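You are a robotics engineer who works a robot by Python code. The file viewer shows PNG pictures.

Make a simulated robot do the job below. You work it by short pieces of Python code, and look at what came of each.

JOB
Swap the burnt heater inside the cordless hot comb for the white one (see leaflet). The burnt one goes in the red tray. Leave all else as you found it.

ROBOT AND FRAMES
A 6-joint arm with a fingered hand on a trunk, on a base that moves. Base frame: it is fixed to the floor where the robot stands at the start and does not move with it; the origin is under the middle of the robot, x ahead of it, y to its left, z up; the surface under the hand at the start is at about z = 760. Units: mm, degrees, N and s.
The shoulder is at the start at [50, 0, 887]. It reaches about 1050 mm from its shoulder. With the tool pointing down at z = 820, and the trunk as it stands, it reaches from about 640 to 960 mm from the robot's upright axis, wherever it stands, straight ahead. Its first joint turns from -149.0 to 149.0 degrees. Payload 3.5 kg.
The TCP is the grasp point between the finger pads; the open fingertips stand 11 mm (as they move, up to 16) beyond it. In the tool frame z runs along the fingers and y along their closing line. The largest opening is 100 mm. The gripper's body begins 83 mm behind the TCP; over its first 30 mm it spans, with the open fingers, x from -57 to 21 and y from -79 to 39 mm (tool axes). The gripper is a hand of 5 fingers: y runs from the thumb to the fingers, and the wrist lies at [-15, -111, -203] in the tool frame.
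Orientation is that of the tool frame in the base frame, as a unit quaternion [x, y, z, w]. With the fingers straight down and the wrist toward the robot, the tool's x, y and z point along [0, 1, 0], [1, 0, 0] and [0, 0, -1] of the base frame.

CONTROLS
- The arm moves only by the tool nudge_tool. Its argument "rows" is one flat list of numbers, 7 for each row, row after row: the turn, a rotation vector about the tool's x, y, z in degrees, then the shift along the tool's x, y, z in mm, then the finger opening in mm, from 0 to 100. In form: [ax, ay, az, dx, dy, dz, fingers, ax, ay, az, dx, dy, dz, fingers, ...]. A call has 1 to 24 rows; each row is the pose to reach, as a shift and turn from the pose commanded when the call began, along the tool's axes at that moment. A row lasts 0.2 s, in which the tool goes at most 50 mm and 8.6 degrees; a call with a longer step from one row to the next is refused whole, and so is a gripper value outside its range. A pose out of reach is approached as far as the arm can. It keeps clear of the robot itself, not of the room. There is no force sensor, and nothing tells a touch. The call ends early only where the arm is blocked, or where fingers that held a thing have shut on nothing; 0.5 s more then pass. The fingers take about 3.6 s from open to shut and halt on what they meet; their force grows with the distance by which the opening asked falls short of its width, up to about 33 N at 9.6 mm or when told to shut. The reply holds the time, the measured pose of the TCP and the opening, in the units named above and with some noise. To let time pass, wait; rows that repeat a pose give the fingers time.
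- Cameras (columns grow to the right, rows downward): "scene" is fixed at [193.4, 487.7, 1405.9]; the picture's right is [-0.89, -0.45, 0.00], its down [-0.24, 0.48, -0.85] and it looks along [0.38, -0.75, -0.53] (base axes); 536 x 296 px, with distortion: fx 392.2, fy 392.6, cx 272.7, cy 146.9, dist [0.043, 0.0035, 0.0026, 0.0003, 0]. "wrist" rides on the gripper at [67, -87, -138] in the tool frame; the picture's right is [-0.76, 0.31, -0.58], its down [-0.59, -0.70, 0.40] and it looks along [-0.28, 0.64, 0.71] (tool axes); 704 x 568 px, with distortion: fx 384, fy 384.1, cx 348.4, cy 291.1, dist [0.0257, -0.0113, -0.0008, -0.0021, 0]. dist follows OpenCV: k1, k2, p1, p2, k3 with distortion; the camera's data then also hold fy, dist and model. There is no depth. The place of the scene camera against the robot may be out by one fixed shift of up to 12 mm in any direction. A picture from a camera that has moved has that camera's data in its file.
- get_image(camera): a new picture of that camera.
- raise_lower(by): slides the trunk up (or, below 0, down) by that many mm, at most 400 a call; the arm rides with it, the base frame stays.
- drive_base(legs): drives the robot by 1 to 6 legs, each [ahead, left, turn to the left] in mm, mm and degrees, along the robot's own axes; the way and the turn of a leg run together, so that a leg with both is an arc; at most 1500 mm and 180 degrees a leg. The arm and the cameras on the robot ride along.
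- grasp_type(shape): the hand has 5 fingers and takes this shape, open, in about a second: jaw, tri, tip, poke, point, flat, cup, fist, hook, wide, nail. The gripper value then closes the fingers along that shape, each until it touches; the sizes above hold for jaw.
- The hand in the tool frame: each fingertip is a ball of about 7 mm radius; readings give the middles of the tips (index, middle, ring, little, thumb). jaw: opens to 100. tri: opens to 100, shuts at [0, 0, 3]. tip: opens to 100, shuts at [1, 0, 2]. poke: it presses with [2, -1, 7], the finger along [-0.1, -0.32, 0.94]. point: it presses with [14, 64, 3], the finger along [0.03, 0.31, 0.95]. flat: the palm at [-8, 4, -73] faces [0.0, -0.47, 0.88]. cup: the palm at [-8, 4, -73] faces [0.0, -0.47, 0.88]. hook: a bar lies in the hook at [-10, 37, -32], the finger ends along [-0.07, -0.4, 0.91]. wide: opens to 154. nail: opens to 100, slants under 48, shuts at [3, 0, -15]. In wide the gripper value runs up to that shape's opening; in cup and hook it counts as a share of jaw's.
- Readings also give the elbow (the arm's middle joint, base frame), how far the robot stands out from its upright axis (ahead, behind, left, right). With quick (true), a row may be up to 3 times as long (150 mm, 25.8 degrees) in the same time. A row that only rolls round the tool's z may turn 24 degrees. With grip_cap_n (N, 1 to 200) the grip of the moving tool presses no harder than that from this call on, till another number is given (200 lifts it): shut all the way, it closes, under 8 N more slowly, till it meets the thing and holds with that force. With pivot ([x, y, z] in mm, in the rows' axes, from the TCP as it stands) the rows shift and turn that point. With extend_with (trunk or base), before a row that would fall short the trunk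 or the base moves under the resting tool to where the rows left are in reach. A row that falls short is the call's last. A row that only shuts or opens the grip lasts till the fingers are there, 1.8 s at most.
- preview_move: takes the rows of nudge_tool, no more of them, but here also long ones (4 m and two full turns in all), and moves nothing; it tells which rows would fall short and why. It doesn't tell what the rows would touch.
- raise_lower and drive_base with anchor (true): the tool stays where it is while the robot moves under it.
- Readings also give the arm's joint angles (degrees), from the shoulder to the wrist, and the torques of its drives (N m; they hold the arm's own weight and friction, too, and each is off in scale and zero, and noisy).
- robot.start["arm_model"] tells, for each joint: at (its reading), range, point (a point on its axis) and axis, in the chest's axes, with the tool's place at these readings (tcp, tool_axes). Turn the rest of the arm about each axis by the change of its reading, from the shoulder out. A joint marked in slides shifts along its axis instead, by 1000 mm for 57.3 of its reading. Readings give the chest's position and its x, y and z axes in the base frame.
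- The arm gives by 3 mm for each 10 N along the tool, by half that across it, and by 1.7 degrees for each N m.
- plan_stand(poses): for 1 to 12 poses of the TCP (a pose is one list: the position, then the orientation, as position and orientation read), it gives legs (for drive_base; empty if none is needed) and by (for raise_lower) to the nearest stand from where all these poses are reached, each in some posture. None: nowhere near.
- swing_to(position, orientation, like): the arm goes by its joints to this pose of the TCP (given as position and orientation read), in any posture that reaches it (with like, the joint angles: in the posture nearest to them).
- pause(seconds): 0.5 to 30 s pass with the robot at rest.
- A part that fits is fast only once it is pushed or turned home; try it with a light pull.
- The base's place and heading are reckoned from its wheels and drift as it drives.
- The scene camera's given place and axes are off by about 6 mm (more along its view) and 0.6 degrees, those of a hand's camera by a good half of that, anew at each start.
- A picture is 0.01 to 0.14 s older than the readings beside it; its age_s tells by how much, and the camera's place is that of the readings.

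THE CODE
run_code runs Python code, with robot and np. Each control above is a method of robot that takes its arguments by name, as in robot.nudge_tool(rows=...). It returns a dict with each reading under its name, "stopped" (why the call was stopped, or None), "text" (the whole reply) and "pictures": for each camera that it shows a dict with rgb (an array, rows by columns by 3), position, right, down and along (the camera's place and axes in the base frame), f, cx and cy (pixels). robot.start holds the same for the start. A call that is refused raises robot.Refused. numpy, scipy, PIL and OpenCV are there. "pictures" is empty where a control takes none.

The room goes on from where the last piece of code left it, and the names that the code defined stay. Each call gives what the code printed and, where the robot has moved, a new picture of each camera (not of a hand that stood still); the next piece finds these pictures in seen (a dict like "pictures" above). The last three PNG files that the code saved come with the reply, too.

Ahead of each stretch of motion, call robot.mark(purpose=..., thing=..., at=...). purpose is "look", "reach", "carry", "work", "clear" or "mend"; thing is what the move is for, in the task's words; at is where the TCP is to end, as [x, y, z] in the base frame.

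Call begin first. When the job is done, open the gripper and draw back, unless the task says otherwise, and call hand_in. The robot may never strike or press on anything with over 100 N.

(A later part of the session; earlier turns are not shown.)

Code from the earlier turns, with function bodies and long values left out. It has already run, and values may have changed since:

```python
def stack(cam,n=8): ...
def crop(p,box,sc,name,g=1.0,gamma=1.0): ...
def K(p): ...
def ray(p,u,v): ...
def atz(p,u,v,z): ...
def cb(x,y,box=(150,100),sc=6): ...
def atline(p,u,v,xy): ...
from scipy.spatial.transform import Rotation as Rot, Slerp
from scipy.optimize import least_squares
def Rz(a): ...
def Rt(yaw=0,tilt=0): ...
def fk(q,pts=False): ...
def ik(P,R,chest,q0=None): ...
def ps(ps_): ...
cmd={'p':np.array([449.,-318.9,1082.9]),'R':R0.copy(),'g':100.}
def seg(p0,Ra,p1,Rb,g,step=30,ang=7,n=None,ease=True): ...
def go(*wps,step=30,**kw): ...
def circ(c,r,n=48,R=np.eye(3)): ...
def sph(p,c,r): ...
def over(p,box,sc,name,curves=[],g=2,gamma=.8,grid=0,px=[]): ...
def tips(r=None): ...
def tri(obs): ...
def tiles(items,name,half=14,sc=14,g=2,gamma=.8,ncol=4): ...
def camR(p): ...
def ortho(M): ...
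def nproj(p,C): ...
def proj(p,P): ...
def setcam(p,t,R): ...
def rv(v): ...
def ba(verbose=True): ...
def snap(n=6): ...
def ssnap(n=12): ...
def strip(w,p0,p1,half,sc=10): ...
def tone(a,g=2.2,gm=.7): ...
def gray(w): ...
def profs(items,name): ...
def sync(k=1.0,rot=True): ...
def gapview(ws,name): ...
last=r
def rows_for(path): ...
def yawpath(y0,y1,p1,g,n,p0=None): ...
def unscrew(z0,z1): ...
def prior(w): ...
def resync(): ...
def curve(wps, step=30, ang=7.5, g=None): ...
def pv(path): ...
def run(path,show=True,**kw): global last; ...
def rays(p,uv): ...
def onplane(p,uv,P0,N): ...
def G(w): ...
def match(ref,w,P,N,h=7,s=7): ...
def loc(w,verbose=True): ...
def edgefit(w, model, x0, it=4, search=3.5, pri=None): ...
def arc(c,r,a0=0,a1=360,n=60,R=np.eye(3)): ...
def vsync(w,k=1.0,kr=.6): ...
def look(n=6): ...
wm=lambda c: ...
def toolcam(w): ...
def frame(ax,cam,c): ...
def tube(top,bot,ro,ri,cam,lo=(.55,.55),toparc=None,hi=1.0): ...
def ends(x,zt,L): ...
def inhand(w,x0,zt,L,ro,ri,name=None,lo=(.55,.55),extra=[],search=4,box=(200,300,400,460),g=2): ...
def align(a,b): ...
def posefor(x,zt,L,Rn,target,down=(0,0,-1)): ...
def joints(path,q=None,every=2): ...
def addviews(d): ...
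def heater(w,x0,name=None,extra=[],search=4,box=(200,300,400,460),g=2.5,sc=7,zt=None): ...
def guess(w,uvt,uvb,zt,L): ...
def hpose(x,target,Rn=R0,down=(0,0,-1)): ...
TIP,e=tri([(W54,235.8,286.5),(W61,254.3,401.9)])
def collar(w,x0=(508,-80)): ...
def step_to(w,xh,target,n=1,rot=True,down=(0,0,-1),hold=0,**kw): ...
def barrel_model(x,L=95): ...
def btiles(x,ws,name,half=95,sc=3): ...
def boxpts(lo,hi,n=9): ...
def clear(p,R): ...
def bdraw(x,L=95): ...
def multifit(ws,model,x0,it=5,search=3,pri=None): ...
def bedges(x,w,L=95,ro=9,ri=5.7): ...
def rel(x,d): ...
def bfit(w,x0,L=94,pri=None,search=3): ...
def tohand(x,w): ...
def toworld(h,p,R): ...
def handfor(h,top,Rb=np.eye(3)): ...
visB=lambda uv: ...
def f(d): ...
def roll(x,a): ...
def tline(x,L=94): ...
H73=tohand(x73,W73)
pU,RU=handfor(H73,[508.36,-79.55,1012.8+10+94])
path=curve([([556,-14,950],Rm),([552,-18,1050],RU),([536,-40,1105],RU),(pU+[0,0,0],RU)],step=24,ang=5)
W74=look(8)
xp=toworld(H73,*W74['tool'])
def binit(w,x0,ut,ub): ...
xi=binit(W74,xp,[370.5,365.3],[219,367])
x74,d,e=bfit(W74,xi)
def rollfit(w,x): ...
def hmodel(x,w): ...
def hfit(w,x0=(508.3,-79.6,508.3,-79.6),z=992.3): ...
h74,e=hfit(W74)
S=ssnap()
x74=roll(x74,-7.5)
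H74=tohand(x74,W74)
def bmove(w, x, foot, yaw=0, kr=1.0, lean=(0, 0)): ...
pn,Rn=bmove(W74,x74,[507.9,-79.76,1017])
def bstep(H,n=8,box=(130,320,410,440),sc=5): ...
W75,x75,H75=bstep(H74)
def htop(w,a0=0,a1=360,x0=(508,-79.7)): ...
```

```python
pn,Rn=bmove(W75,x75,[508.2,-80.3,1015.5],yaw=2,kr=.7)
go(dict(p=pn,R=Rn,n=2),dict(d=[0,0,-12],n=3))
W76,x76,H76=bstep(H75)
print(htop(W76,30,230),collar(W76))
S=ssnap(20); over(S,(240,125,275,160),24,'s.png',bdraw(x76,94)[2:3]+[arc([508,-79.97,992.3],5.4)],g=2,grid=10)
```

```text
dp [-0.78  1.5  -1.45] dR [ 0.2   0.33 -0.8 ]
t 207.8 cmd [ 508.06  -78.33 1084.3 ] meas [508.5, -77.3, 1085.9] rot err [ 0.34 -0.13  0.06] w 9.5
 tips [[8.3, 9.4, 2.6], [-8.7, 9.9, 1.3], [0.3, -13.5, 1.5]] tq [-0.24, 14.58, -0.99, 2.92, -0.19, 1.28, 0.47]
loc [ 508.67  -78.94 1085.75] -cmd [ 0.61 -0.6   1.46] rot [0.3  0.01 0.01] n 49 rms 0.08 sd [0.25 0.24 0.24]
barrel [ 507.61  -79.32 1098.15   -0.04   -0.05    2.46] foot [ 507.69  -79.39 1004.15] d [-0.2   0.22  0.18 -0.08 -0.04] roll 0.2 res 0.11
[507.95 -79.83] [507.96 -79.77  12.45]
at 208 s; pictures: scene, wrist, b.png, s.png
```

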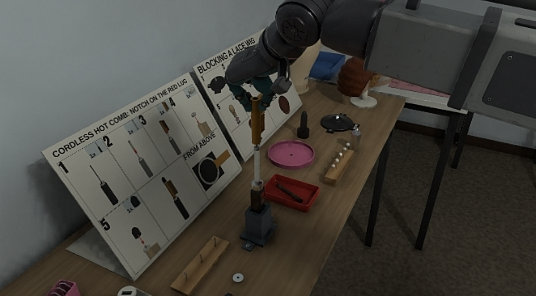

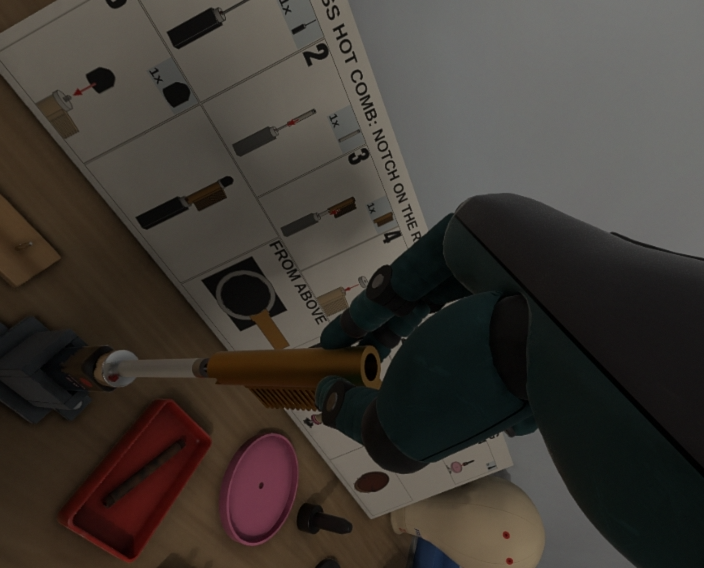

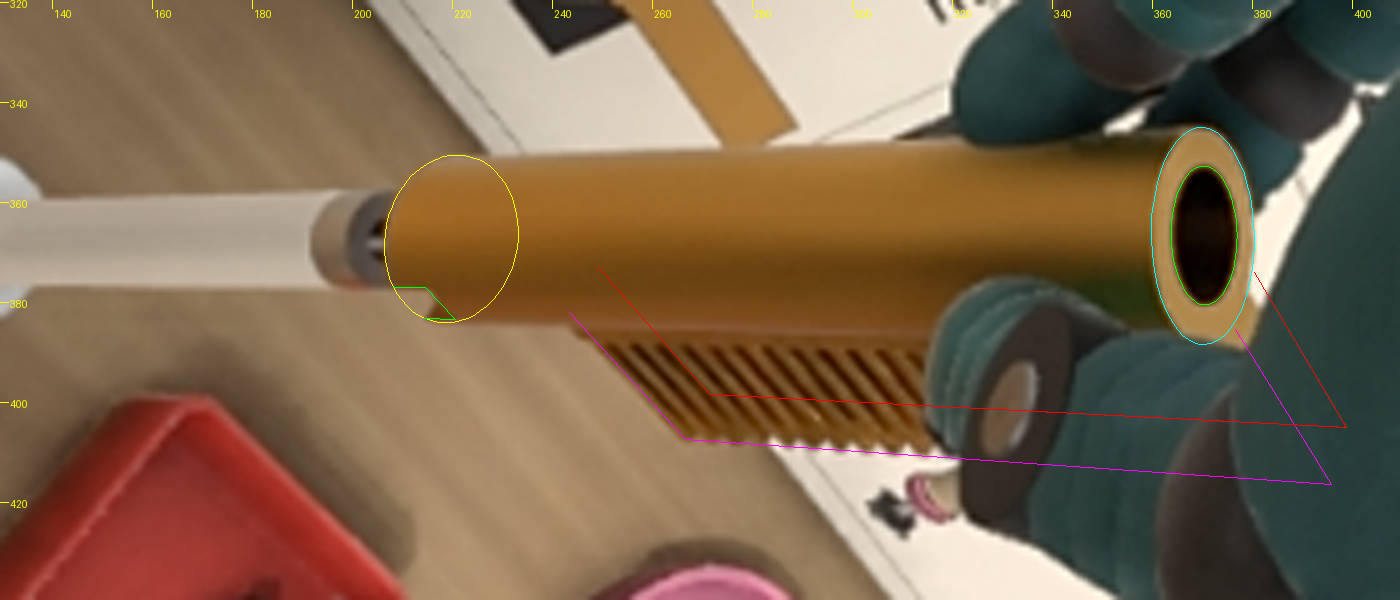

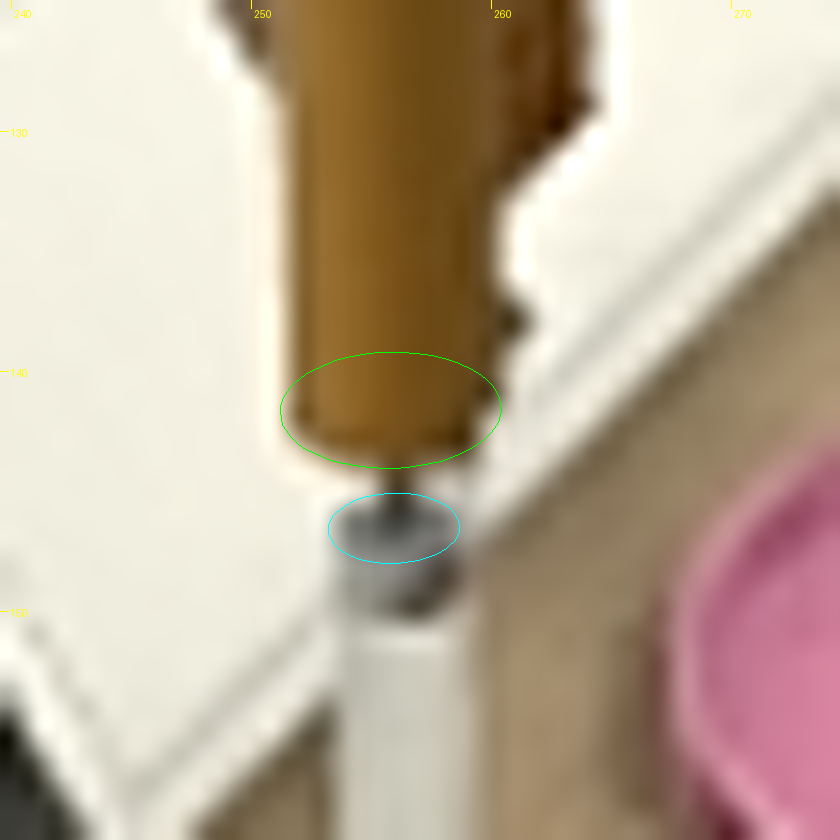

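```python
go(dict(d=[.25,-.42,-9.8],n=3))
W77,x77,H77=bstep(H76)
def hside(w,z0=960,z1=984):
    # lateral place of the heater (across the view) from its two sides
    c0=np.array([507.95,-79.85]); v=c0-w['position'][:2]; v/=np.linalg.norm(v); n=np.array([-v[1],v[0]])
    def m(x,w):
        c=c0+n*x[0]; t=tube(np.r_[c,z1],np.r_[c,z0],x[1],2,w['position'],lo=(0,0)); return t[2:4]
    x,e=multifit([{k:v for k,v in w.items() if k!='vis'}],m,[0,5.4],search=2.5); return c0+n*x[0],x[1],n
print(hside(W77),collar(W77))
```

```text
t 208.9 cmd [ 508.31  -78.75 1074.5 ] meas [509.3, -80.4, 1074.8] rot err [ 0.34 -0.13  0.06] w 9.5
 tips [[8.3, 9.4, 2.6], [-8.7, 9.9, 1.3], [0.3, -13.5, 1.5]] tq [0.37, 14.33, -1.16, 2.58, -0.13, 1.25, 0.4]
loc [ 508.79  -80.01 1075.68] -cmd [ 0.47 -1.26  1.19] rot [ 0.32 -0.04  0.02] n 47 rms 0.07 sd [0.24 0.24 0.24]
barrel [ 507.58  -80.25 1088.19   -0.19   -0.2     2.41] foot [507.91 -80.55 994.19] d [-0.14  0.15  0.1  -0.17 -0.09] roll -0.1 res 0.10
(array([508.01, -79.79]), np.float64(5.579692691733008), array([0.75, 0.66])) [507.97 -79.74  12.51]
at 209 s; pictures: scene, wrist, b.png
```

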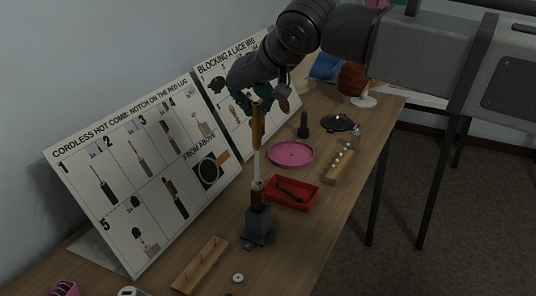

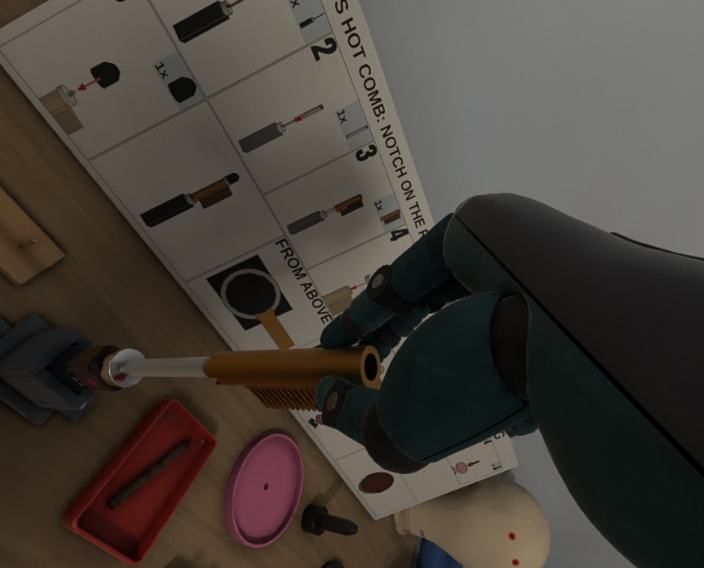

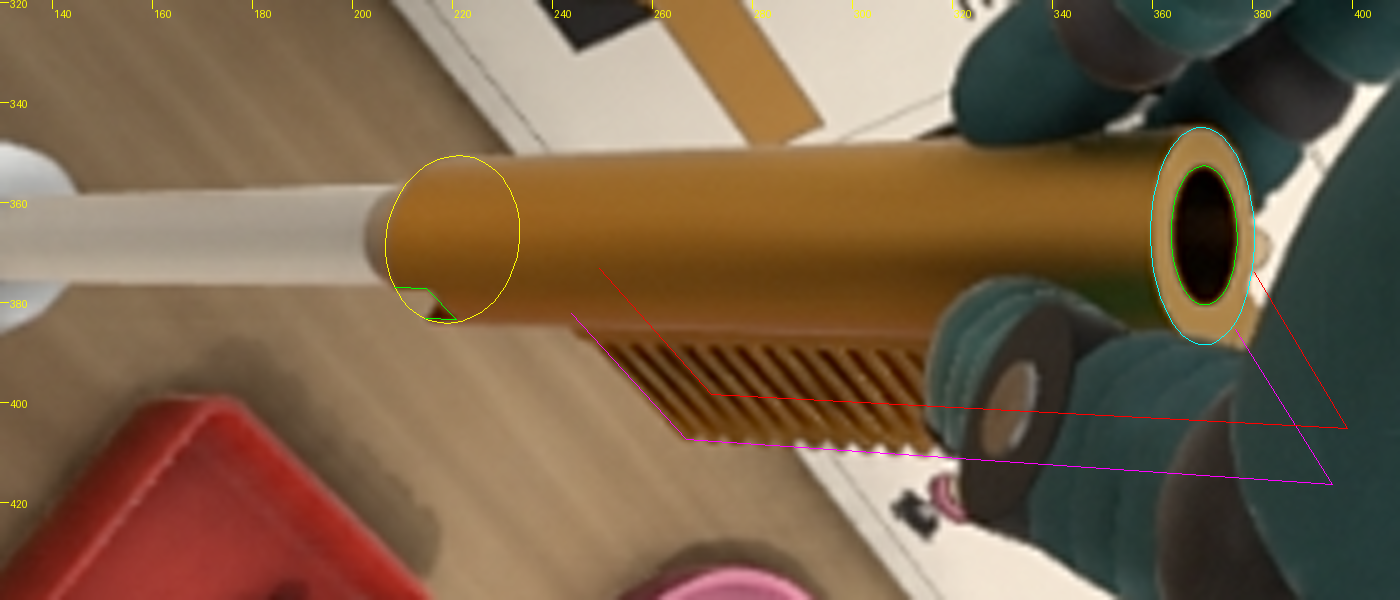

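```python
go(dict(d=[.2,.55,-.8],n=1),dict(d=[0,0,-3.2],n=3))
W78,x78,H78=bstep(H77)
print(hside(W78),collar(W78))
```

```text
t 210.0 cmd [ 508.51  -78.2  1070.5 ] meas [507.2, -78.7, 1073.8] rot err [ 0.33 -0.31  0.02] w 9.1
 tips [[8.3, 9.4, 2.6], [-7.9, 11.2, 2.6], [-0.7, -13.1, 1.8]] tq [-0.97, 10.49, -1.06, 1.03, 0.22, 0.2, 0.48]
loc [ 508.25  -78.58 1074.58] -cmd [-0.26 -0.37  4.09] rot [ 0.3  -0.19  0.04] n 48 rms 0.09 sd [0.23 0.25 0.25]
barrel [ 507.57  -79.37 1087.73   -0.37   -0.12    3.62] foot [507.79 -79.98 993.73] d [ 0.52 -0.5   0.68 -0.18  0.21] roll 1.2 res 0.12
(array([508.16, -79.67]), np.float64(5.548254523772531), array([0.75, 0.66])) [507.93 -79.68  12.41]
at 210 s; pictures: scene, wrist, b.png
```

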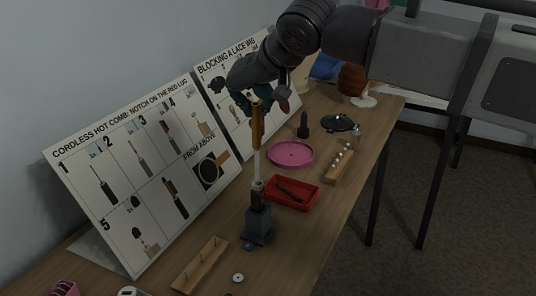

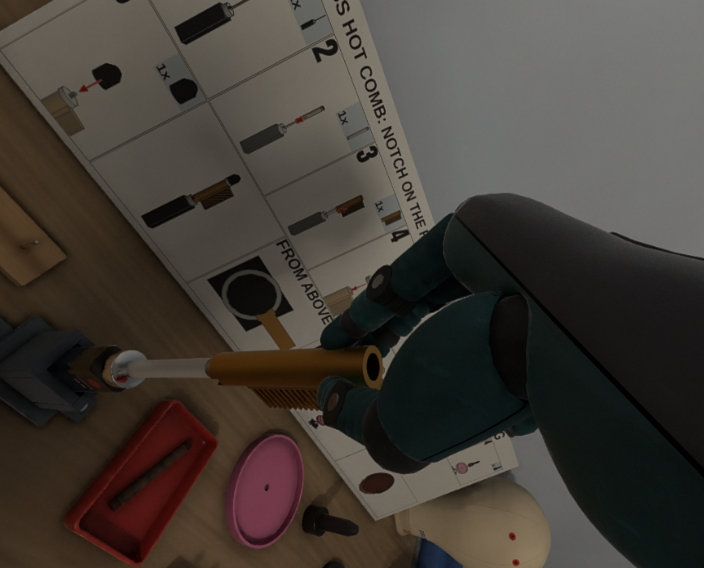

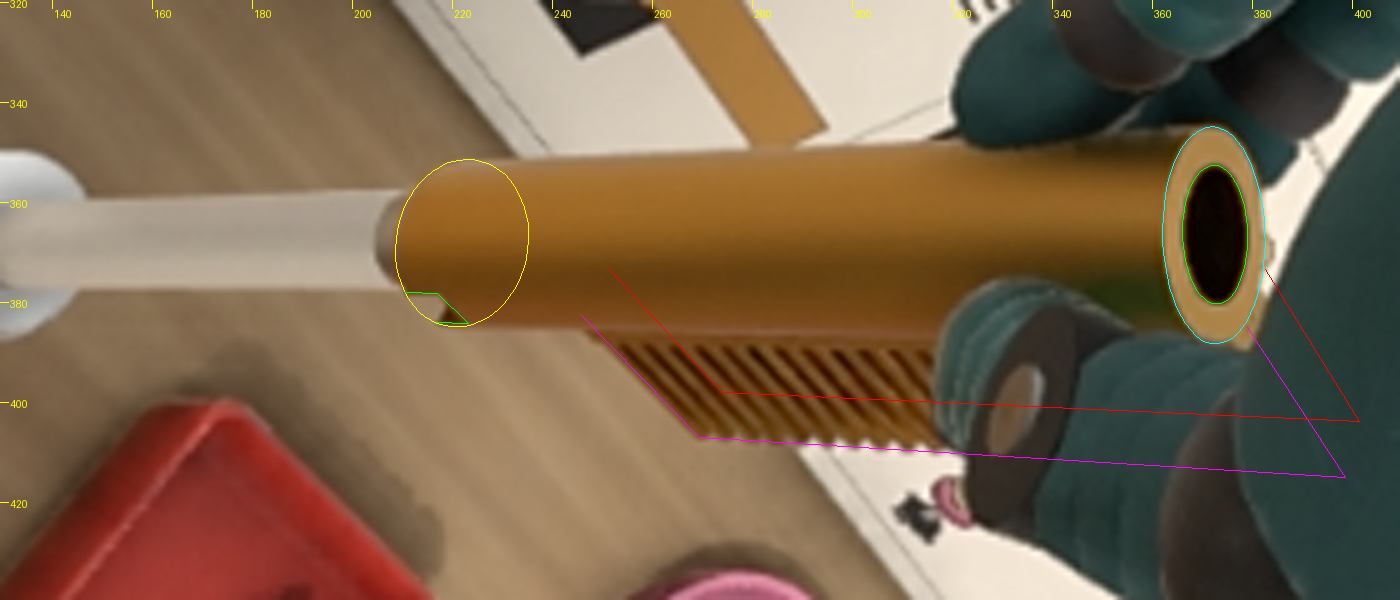

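```python
def footat(w,x,z=992.3):
    b=barrel_model(x,94)[1]; c=w['position']; return c+(b-c)*(z-c[2])/(b[2]-c[2])
fa=footat(W78,x78); hc=hside(W78)[0]; print(fa,hc,hc-fa[:2],W78['position']-fa)
b=barrel_model(x78,94)[1]; KD=np.linalg.norm(fa-W78['position'])/np.linalg.norm(b-W78['position']); print(KD)
BOFF=fa-b; print(BOFF)
for w in (W74,W75,W76,W77,W78): print(w['tool'][0]-w['cmd'][0])
```

```text
[508.59 -80.89 992.3 ] [508.16 -79.67] [-0.43  1.23] [-97.42 111.65 174.34]
1.0082669606755865
[ 0.8  -0.92 -1.43]
[ 0.4  -0.32  0.53]
[ 0.48 -0.68  0.5 ]
[ 0.16 -0.04  0.59]
[ 0.1  -0.21  1.2 ]
[-0.22 -0.35  1.74]
at 210 s; pictures: none, as the robot has not moved
```

```python
go(dict(d=[0,0,4.0],n=1),dict(d=[-.7,1.15,0],n=1))
W79,x79,H79=bstep(H78)
print(barrel_model(x79,94)[1]+BOFF,hside(W79),collar(W79))
```

```text
t 210.9 cmd [ 507.81  -77.05 1074.5 ] meas [506.8, -76.9, 1074.9] rot err [ 0.41 -0.02  0.2 ] w 9.4
 tips [[8.3, 9.4, 2.6], [-8.9, 10.6, 3.2], [0.3, -12.8, 1.5]] tq [-0.87, 14.62, -1.02, 2.37, -0.15, 0.99, 0.49]
loc [ 508.14  -77.77 1075.39] -cmd [ 0.33 -0.71  0.89] rot [ 0.32 -0.04  0.03] n 48 rms 0.09 sd [0.24 0.24 0.25]
barrel [ 507.46  -78.16 1087.88   -0.91   -0.23    2.08] foot [507.86 -79.63 993.89] d [-0.1   0.48 -0.6  -0.6  -0.25] roll -1.5 res 0.10
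[508.65 -80.55 992.46] (array([508.21, -79.63]), np.float64(5.500303401458159), array([0.76, 0.66])) [507.96 -79.56  12.46]
at 211 s; pictures: scene, wrist, b.png
```

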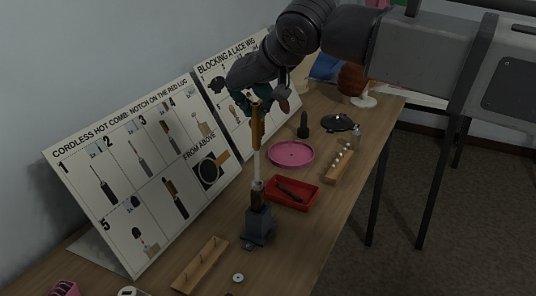

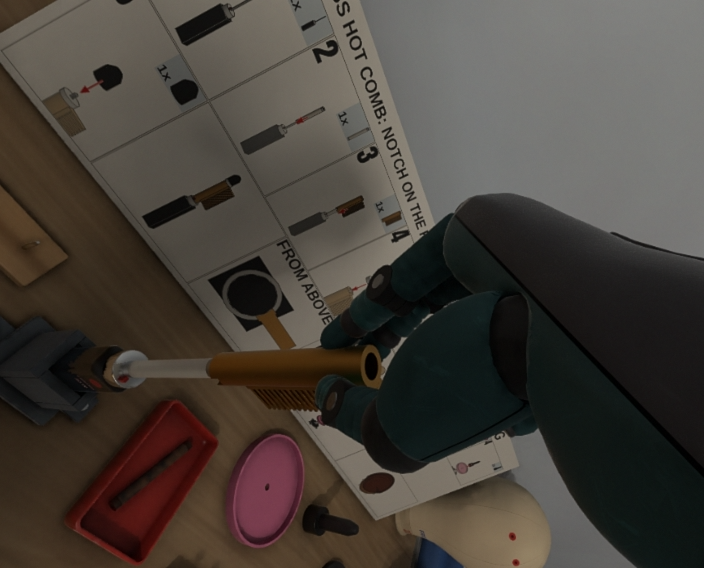

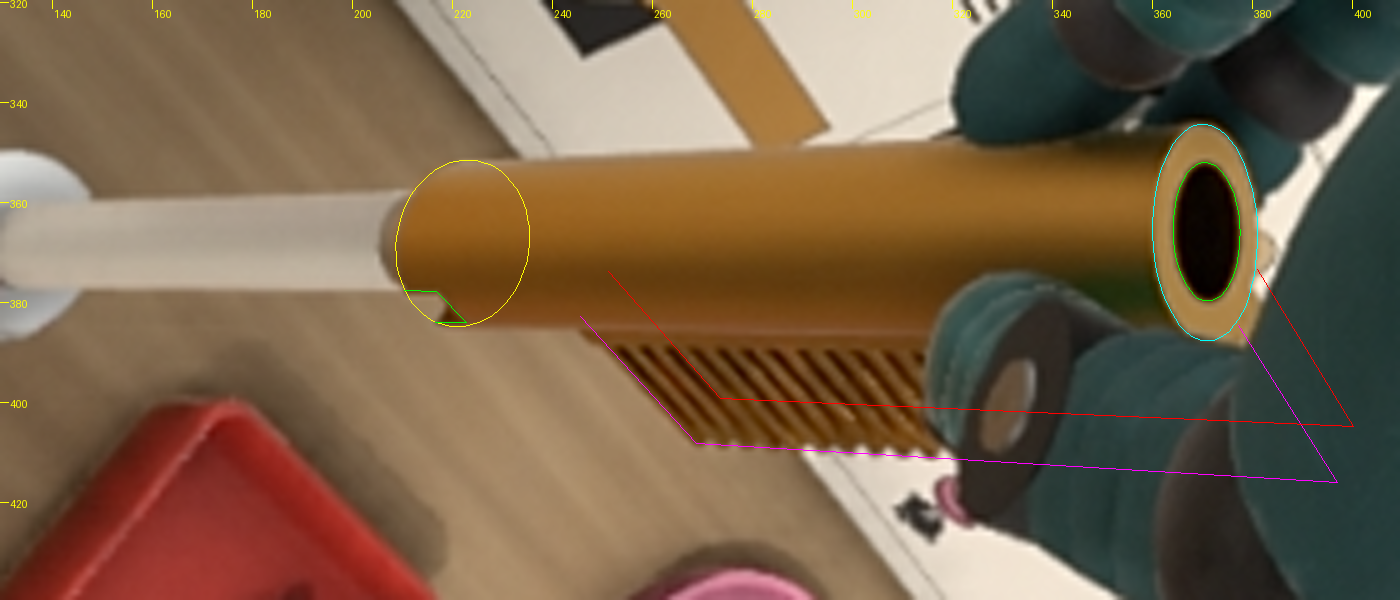

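```python
go(dict(d=[-.25,.55,1.1],n=1))
W80,x80,H80=bstep(H79)
print(barrel_model(x80,94)[1]+BOFF,hside(W80),collar(W80))
```

```text
t 211.3 cmd [ 507.56  -76.5  1075.6 ] meas [508.7, -77.3, 1076.2] rot err [ 0.41 -0.02  0.2 ] w 9.4
 tips [[8.6, 11.0, 3.3], [-8.9, 10.6, 3.2], [0.3, -12.8, 1.5]] tq [-0.62, 15.07, -1.0, 2.46, -0.17, 1.14, 0.42]
loc [ 508.12  -77.38 1075.96] -cmd [ 0.56 -0.88  0.37] rot [ 0.31 -0.01  0.01] n 47 rms 0.09 sd [0.24 0.24 0.25]
barrel [ 507.07  -77.63 1088.55   -0.06   -0.37    1.79] foot [507.67 -77.73 994.55] d [-0.37  0.13  0.09  0.85 -0.19] roll -0.3 res 0.11
[508.47 -78.64 993.12] (array([508.11, -79.72]), np.float64(5.519442278781604), array([0.76, 0.65])) [507.96 -79.67  12.45]
at 211 s; pictures: scene, wrist, b.png
```

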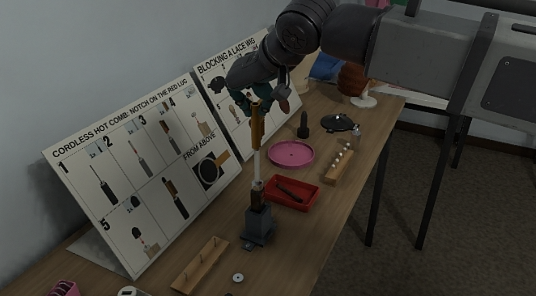

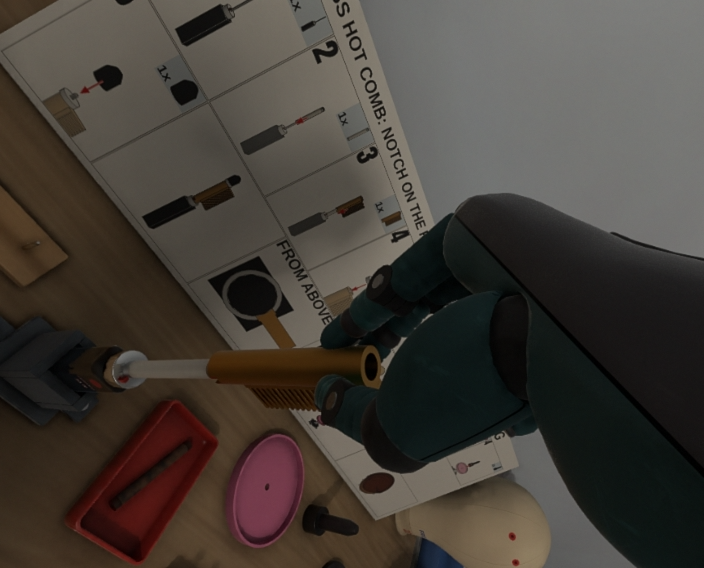

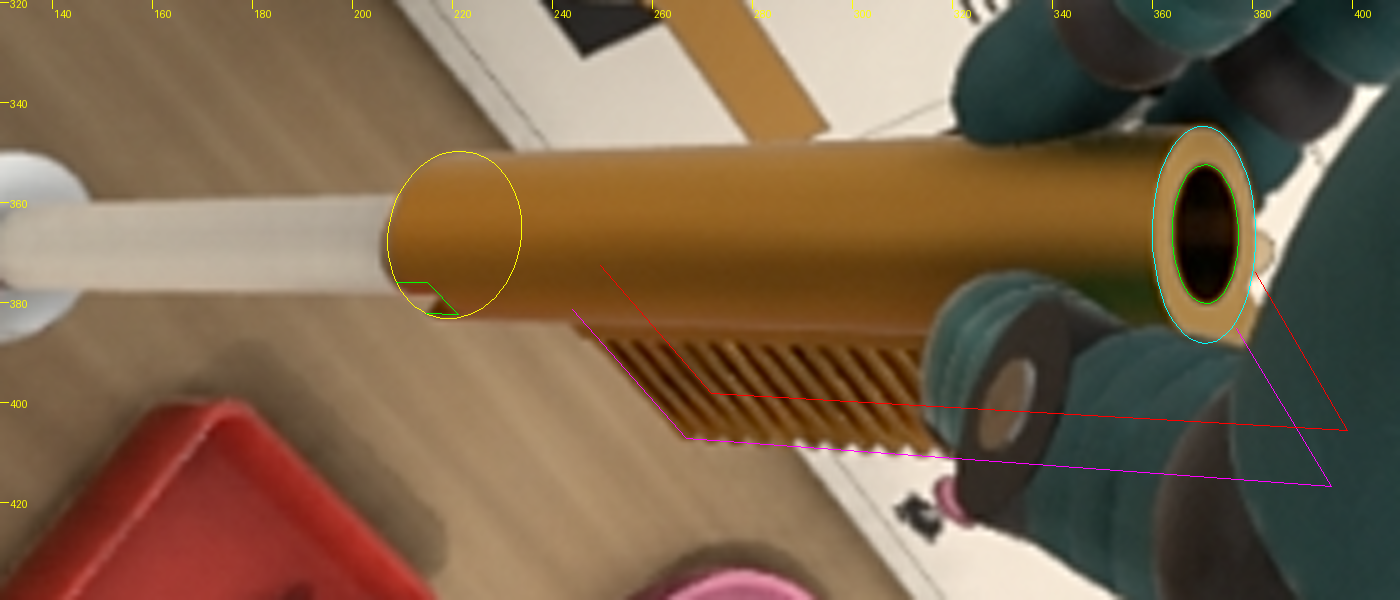

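```python
go(dict(d=[-.45,-.9,-.4],n=1),dict(d=[0,0,-1.6],n=2))
W81,x81,H81=bstep(H80)
print(barrel_model(x81,94)[1]+BOFF,hside(W81),collar(W81))
```

```text
t 212.3 cmd [ 507.11  -77.4  1073.6 ] meas [508.2, -76.0, 1073.3] rot err [ 0.41 -0.02  0.2 ] w 9.4
 tips [[8.6, 11.0, 3.3], [-8.9, 10.6, 3.2], [0.3, -12.8, 1.5]] tq [-0.25, 14.53, -0.97, 2.21, -0.2, 1.25, 0.43]
loc [ 508.05  -77.56 1074.25] -cmd [ 0.94 -0.15  0.66] rot [ 0.32 -0.    0.03] n 47 rms 0.08 sd [0.23 0.24 0.25]
barrel [ 506.92  -77.55 1086.9    -0.56   -0.39    1.65] foot [507.57 -78.46 992.91] d [-0.07  0.25  0.06 -0.5  -0.02] roll -0.2 res 0.10
[508.37 -79.37 991.48] (array([508.06, -79.75]), np.float64(5.507183436946362), array([0.76, 0.65])) [508.08 -79.8   12.41]
at 212 s; pictures: scene, wrist, b.png
```

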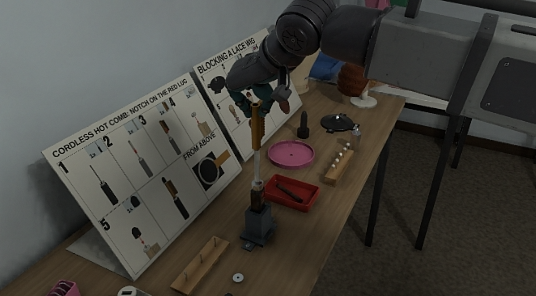

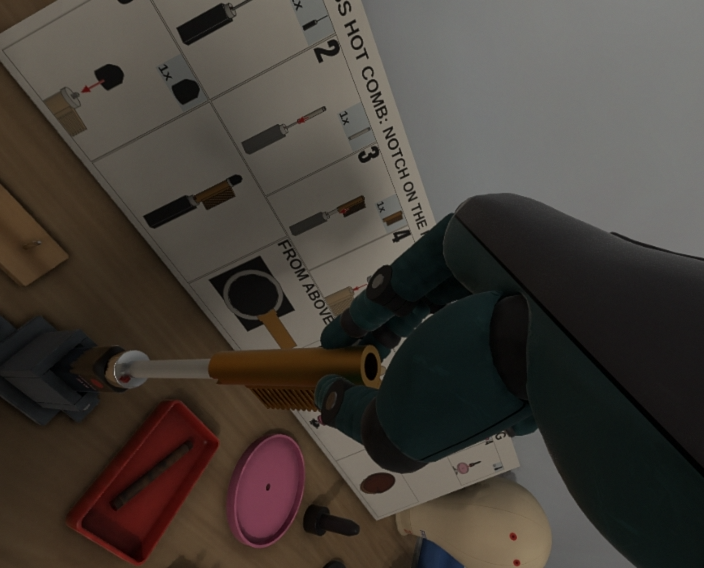

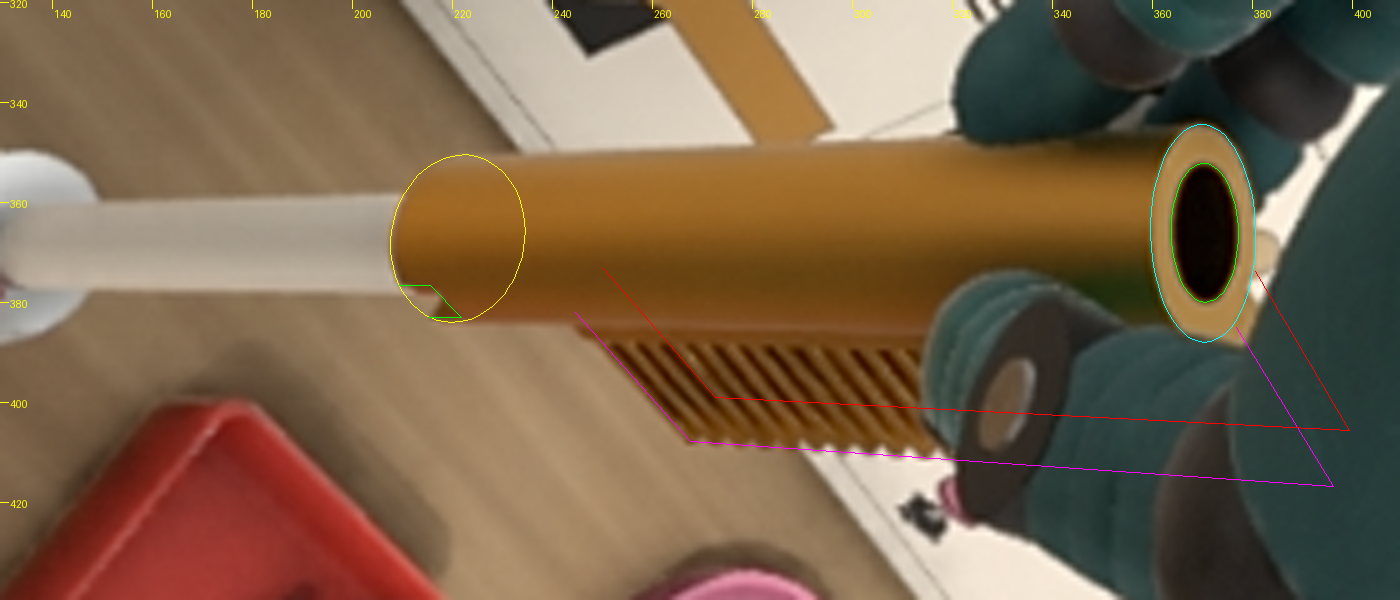

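```python
go(dict(d=[0,-.7,-6],n=3))
if last['joint torques'][5]>.85:
    go(dict(d=[0,0,-30],n=6))
W82,x82,H82=bstep(H81)
print(barrel_model(x82,94)[1]+BOFF,hside(W82,915,945),collar(W82))
```

```text
t 213.3 cmd [ 507.11  -78.1  1067.6 ] meas [507.4, -78.8, 1066.2] rot err [ 0.41 -0.02  0.2 ] w 9.4
 tips [[8.6, 11.0, 3.3], [-9.0, 10.2, 2.8], [0.3, -12.8, 1.5]] tq [-0.02, 14.5, -1.16, 1.74, -0.16, 1.28, 0.4]
t 214.8 cmd [ 507.11  -78.1  1037.6 ] meas [507.3, -80.0, 1037.8] rot err [ 0.26 -0.06  0.04] w 9.8
 tips [[9.2, 9.7, 3.2], [-9.6, 10.8, 2.9], [0.3, -12.8, 1.5]] tq [-0.4, 15.26, -1.04, 0.86, -0.14, 1.12, 0.41]
loc [ 507.46  -79.47 1038.15] -cmd [ 0.35 -1.37  0.55] rot [ 0.31 -0.03  0.03] n 40 rms 0.07 sd [0.21 0.24 0.26]
barrel [ 506.29  -79.62 1050.83   -0.28   -0.33    2.68] foot [506.85 -80.06 956.84] d [-0.05 -0.16  0.04  0.29  0.07] roll 1.0 res 0.11
[507.65 -80.97 955.41] (array([507.77, -80.01]), np.float64(5.545240504791176), array([0.75, 0.66])) [508.1  -79.84  12.37]
at 215 s; pictures: scene, wrist, b.png
```

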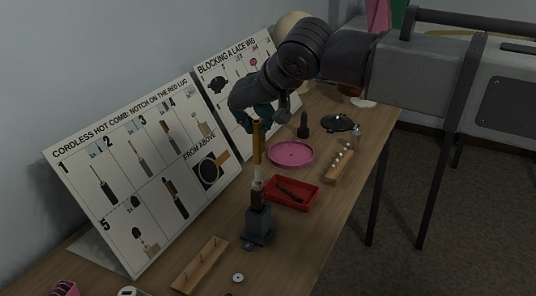

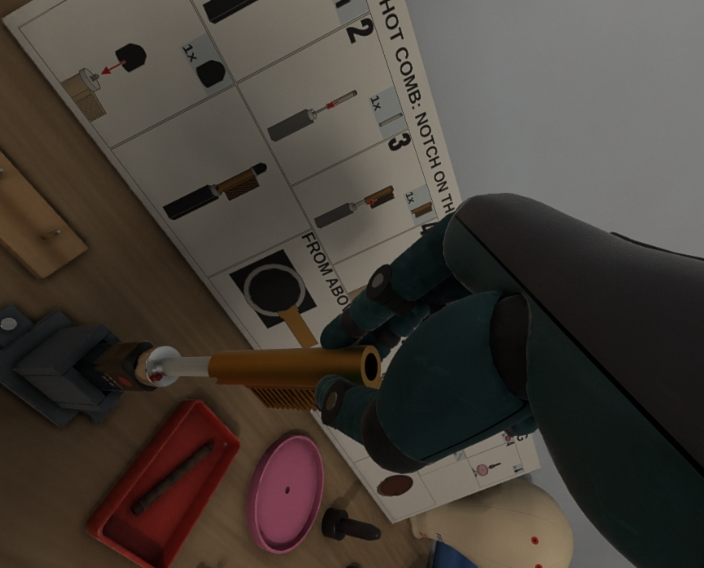

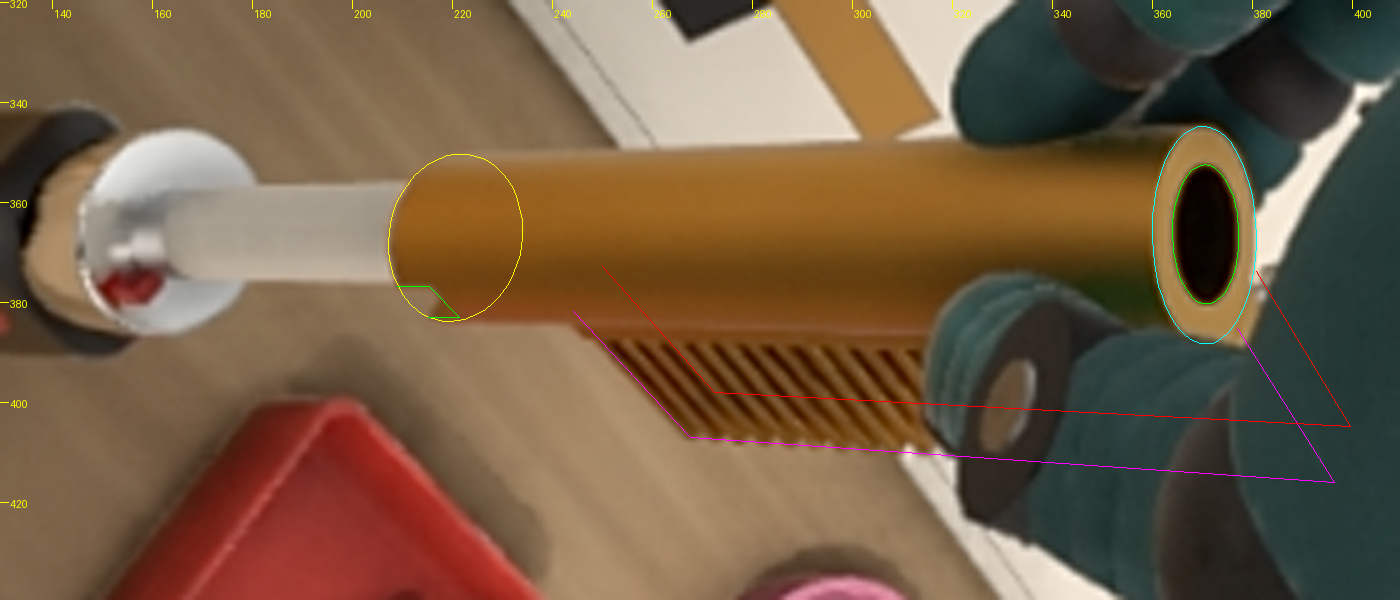

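```python
go(dict(d=[.7,.9,-41],n=7))
W83,x83,H83=bstep(H82)
print(barrel_model(x83,94)[1]+BOFF,collar(W83))
c=collar(W83)
lug=lambda c,a=0:[np.array([[-r,s*2,z] for r,s in ((6,1),(10.5,1),(10.5,-1),(6,-1))])@rv([0,0,a]).T+[c[0],c[1],0] for z in (904.2,908.2)]
over(W83,(180,340,250,400),16,'c.png',[],g=2.2,grid=10)
over(W83,(180,340,250,400),16,'d.png',lug(c)+[bdraw(x83,94)[5]],g=2.2,grid=10)
```

```text
t 216.7 cmd [507.81 -77.2  996.6 ] meas [508.1, -78.0, 997.2] rot err [ 0.31  0.   -0.05] w 11.3
 tips [[9.2, 9.7, 3.2], [-9.6, 10.8, 2.9], [0.3, -12.8, 1.5]] tq [-0.34, 14.95, -1.08, -1.22, -0.15, 1.18, 0.43]
loc [508.6  -77.93 997.68] -cmd [ 0.79 -0.73  1.09] rot [0.32 0.01 0.01] n 39 rms 0.11 sd [0.14 0.19 0.23]
barrel [ 507.51  -78.25 1010.5     0.15    0.11    2.83] foot [507.33 -78.01 916.5 ] d [ 0.14 -0.26  0.07  0.46  0.41] roll 0.2 res 0.10
[508.13 -78.92 915.07] [508.52 -79.7   12.06]
at 217 s; pictures: scene, wrist, b.png, c.png, d.png
```

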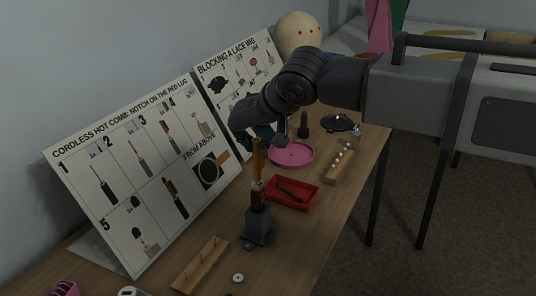

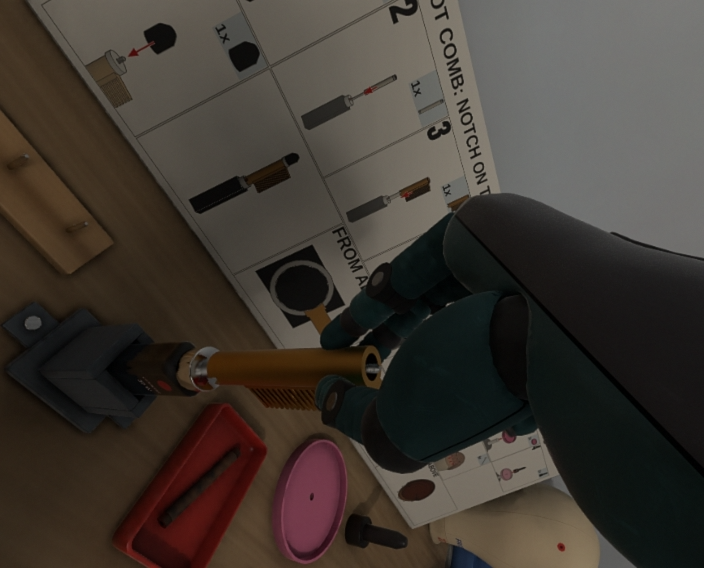

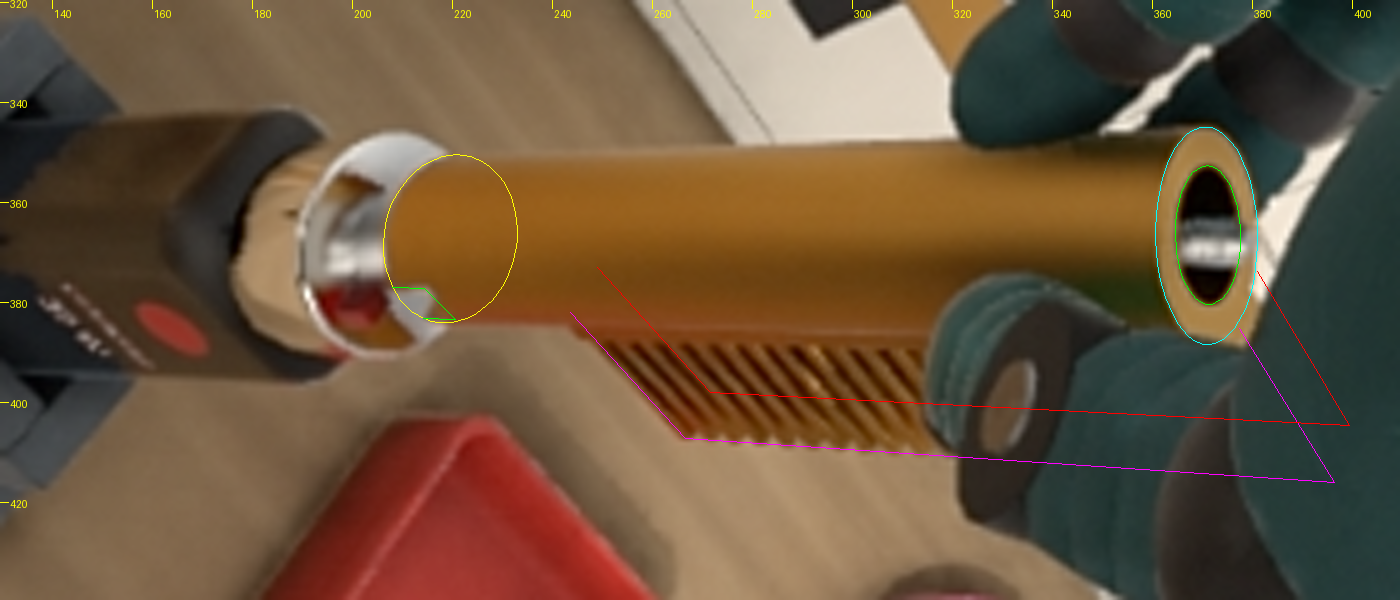

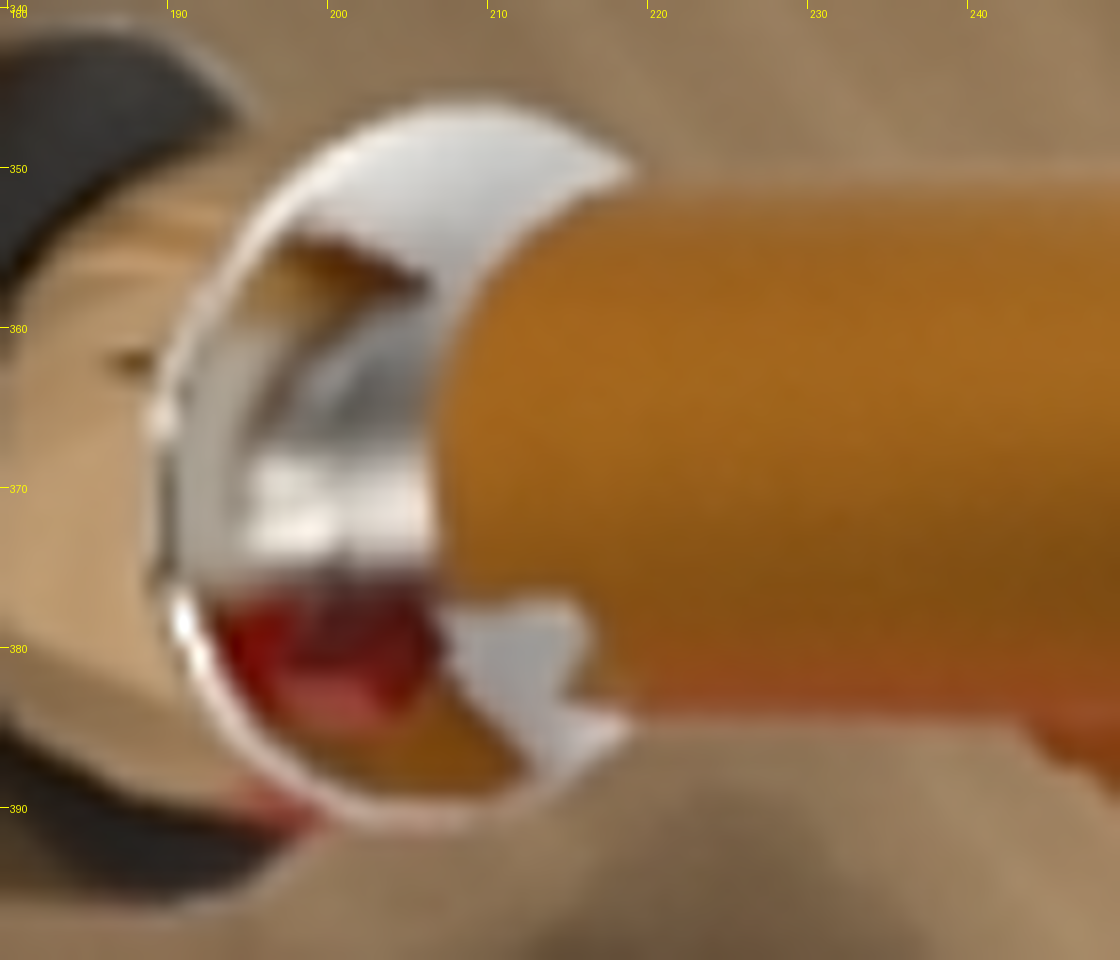

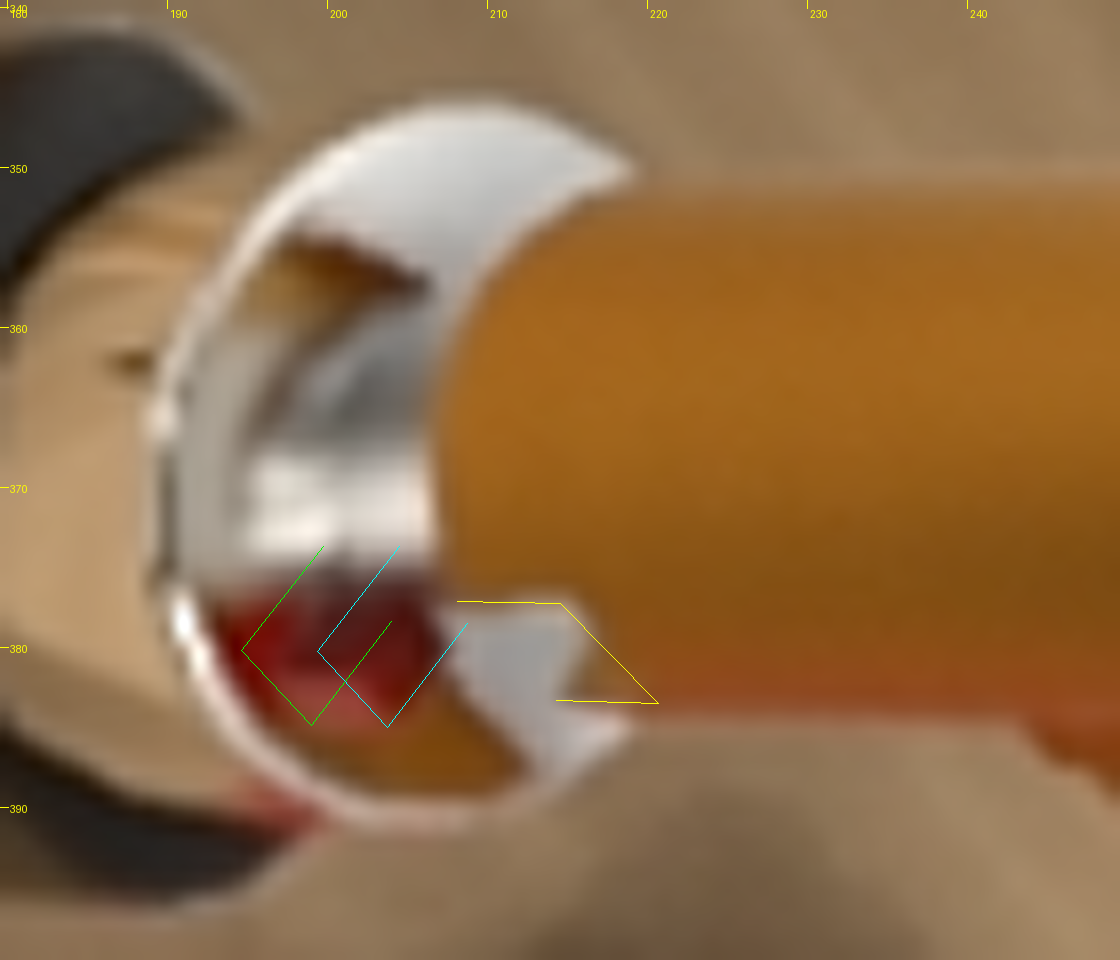

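```python
go(dict(d=[0,-.6,-5],R=rv([0,0,-3.5])@cmd['R'],n=2),dict(d=[0,0,-3.5],n=2))
W84,x84,H84=bstep(H83)
print(barrel_model(x84,94)[1]+BOFF)
over(W84,(180,340,250,400),16,'c.png',[],g=2.2,grid=10)
```

```text
t 217.8 cmd [507.81 -77.8  988.1 ] meas [507.9, -79.6, 988.6] rot err [ 0.45 -0.15  0.24] w 11.3
 tips [[9.2, 9.7, 3.2], [-9.6, 10.8, 2.9], [0.3, -12.8, 1.5]] tq [-0.52, 14.85, -1.01, -1.68, -0.25, 1.1, 0.45]
loc [508.74 -78.62 989.33] -cmd [ 0.93 -0.82  1.24] rot [ 0.33 -0.07  0.15] n 37 rms 0.09 sd [0.13 0.29 0.27]
barrel [ 507.51  -78.75 1002.23    0.15    0.1    -0.28] foot [507.34 -78.5  908.23] d [-0.13  0.16  0.11 -0.03  0.05] roll 0.3 res 0.11
[508.14 -79.42 906.8 ]
at 218 s; pictures: scene, wrist, b.png, c.png
```

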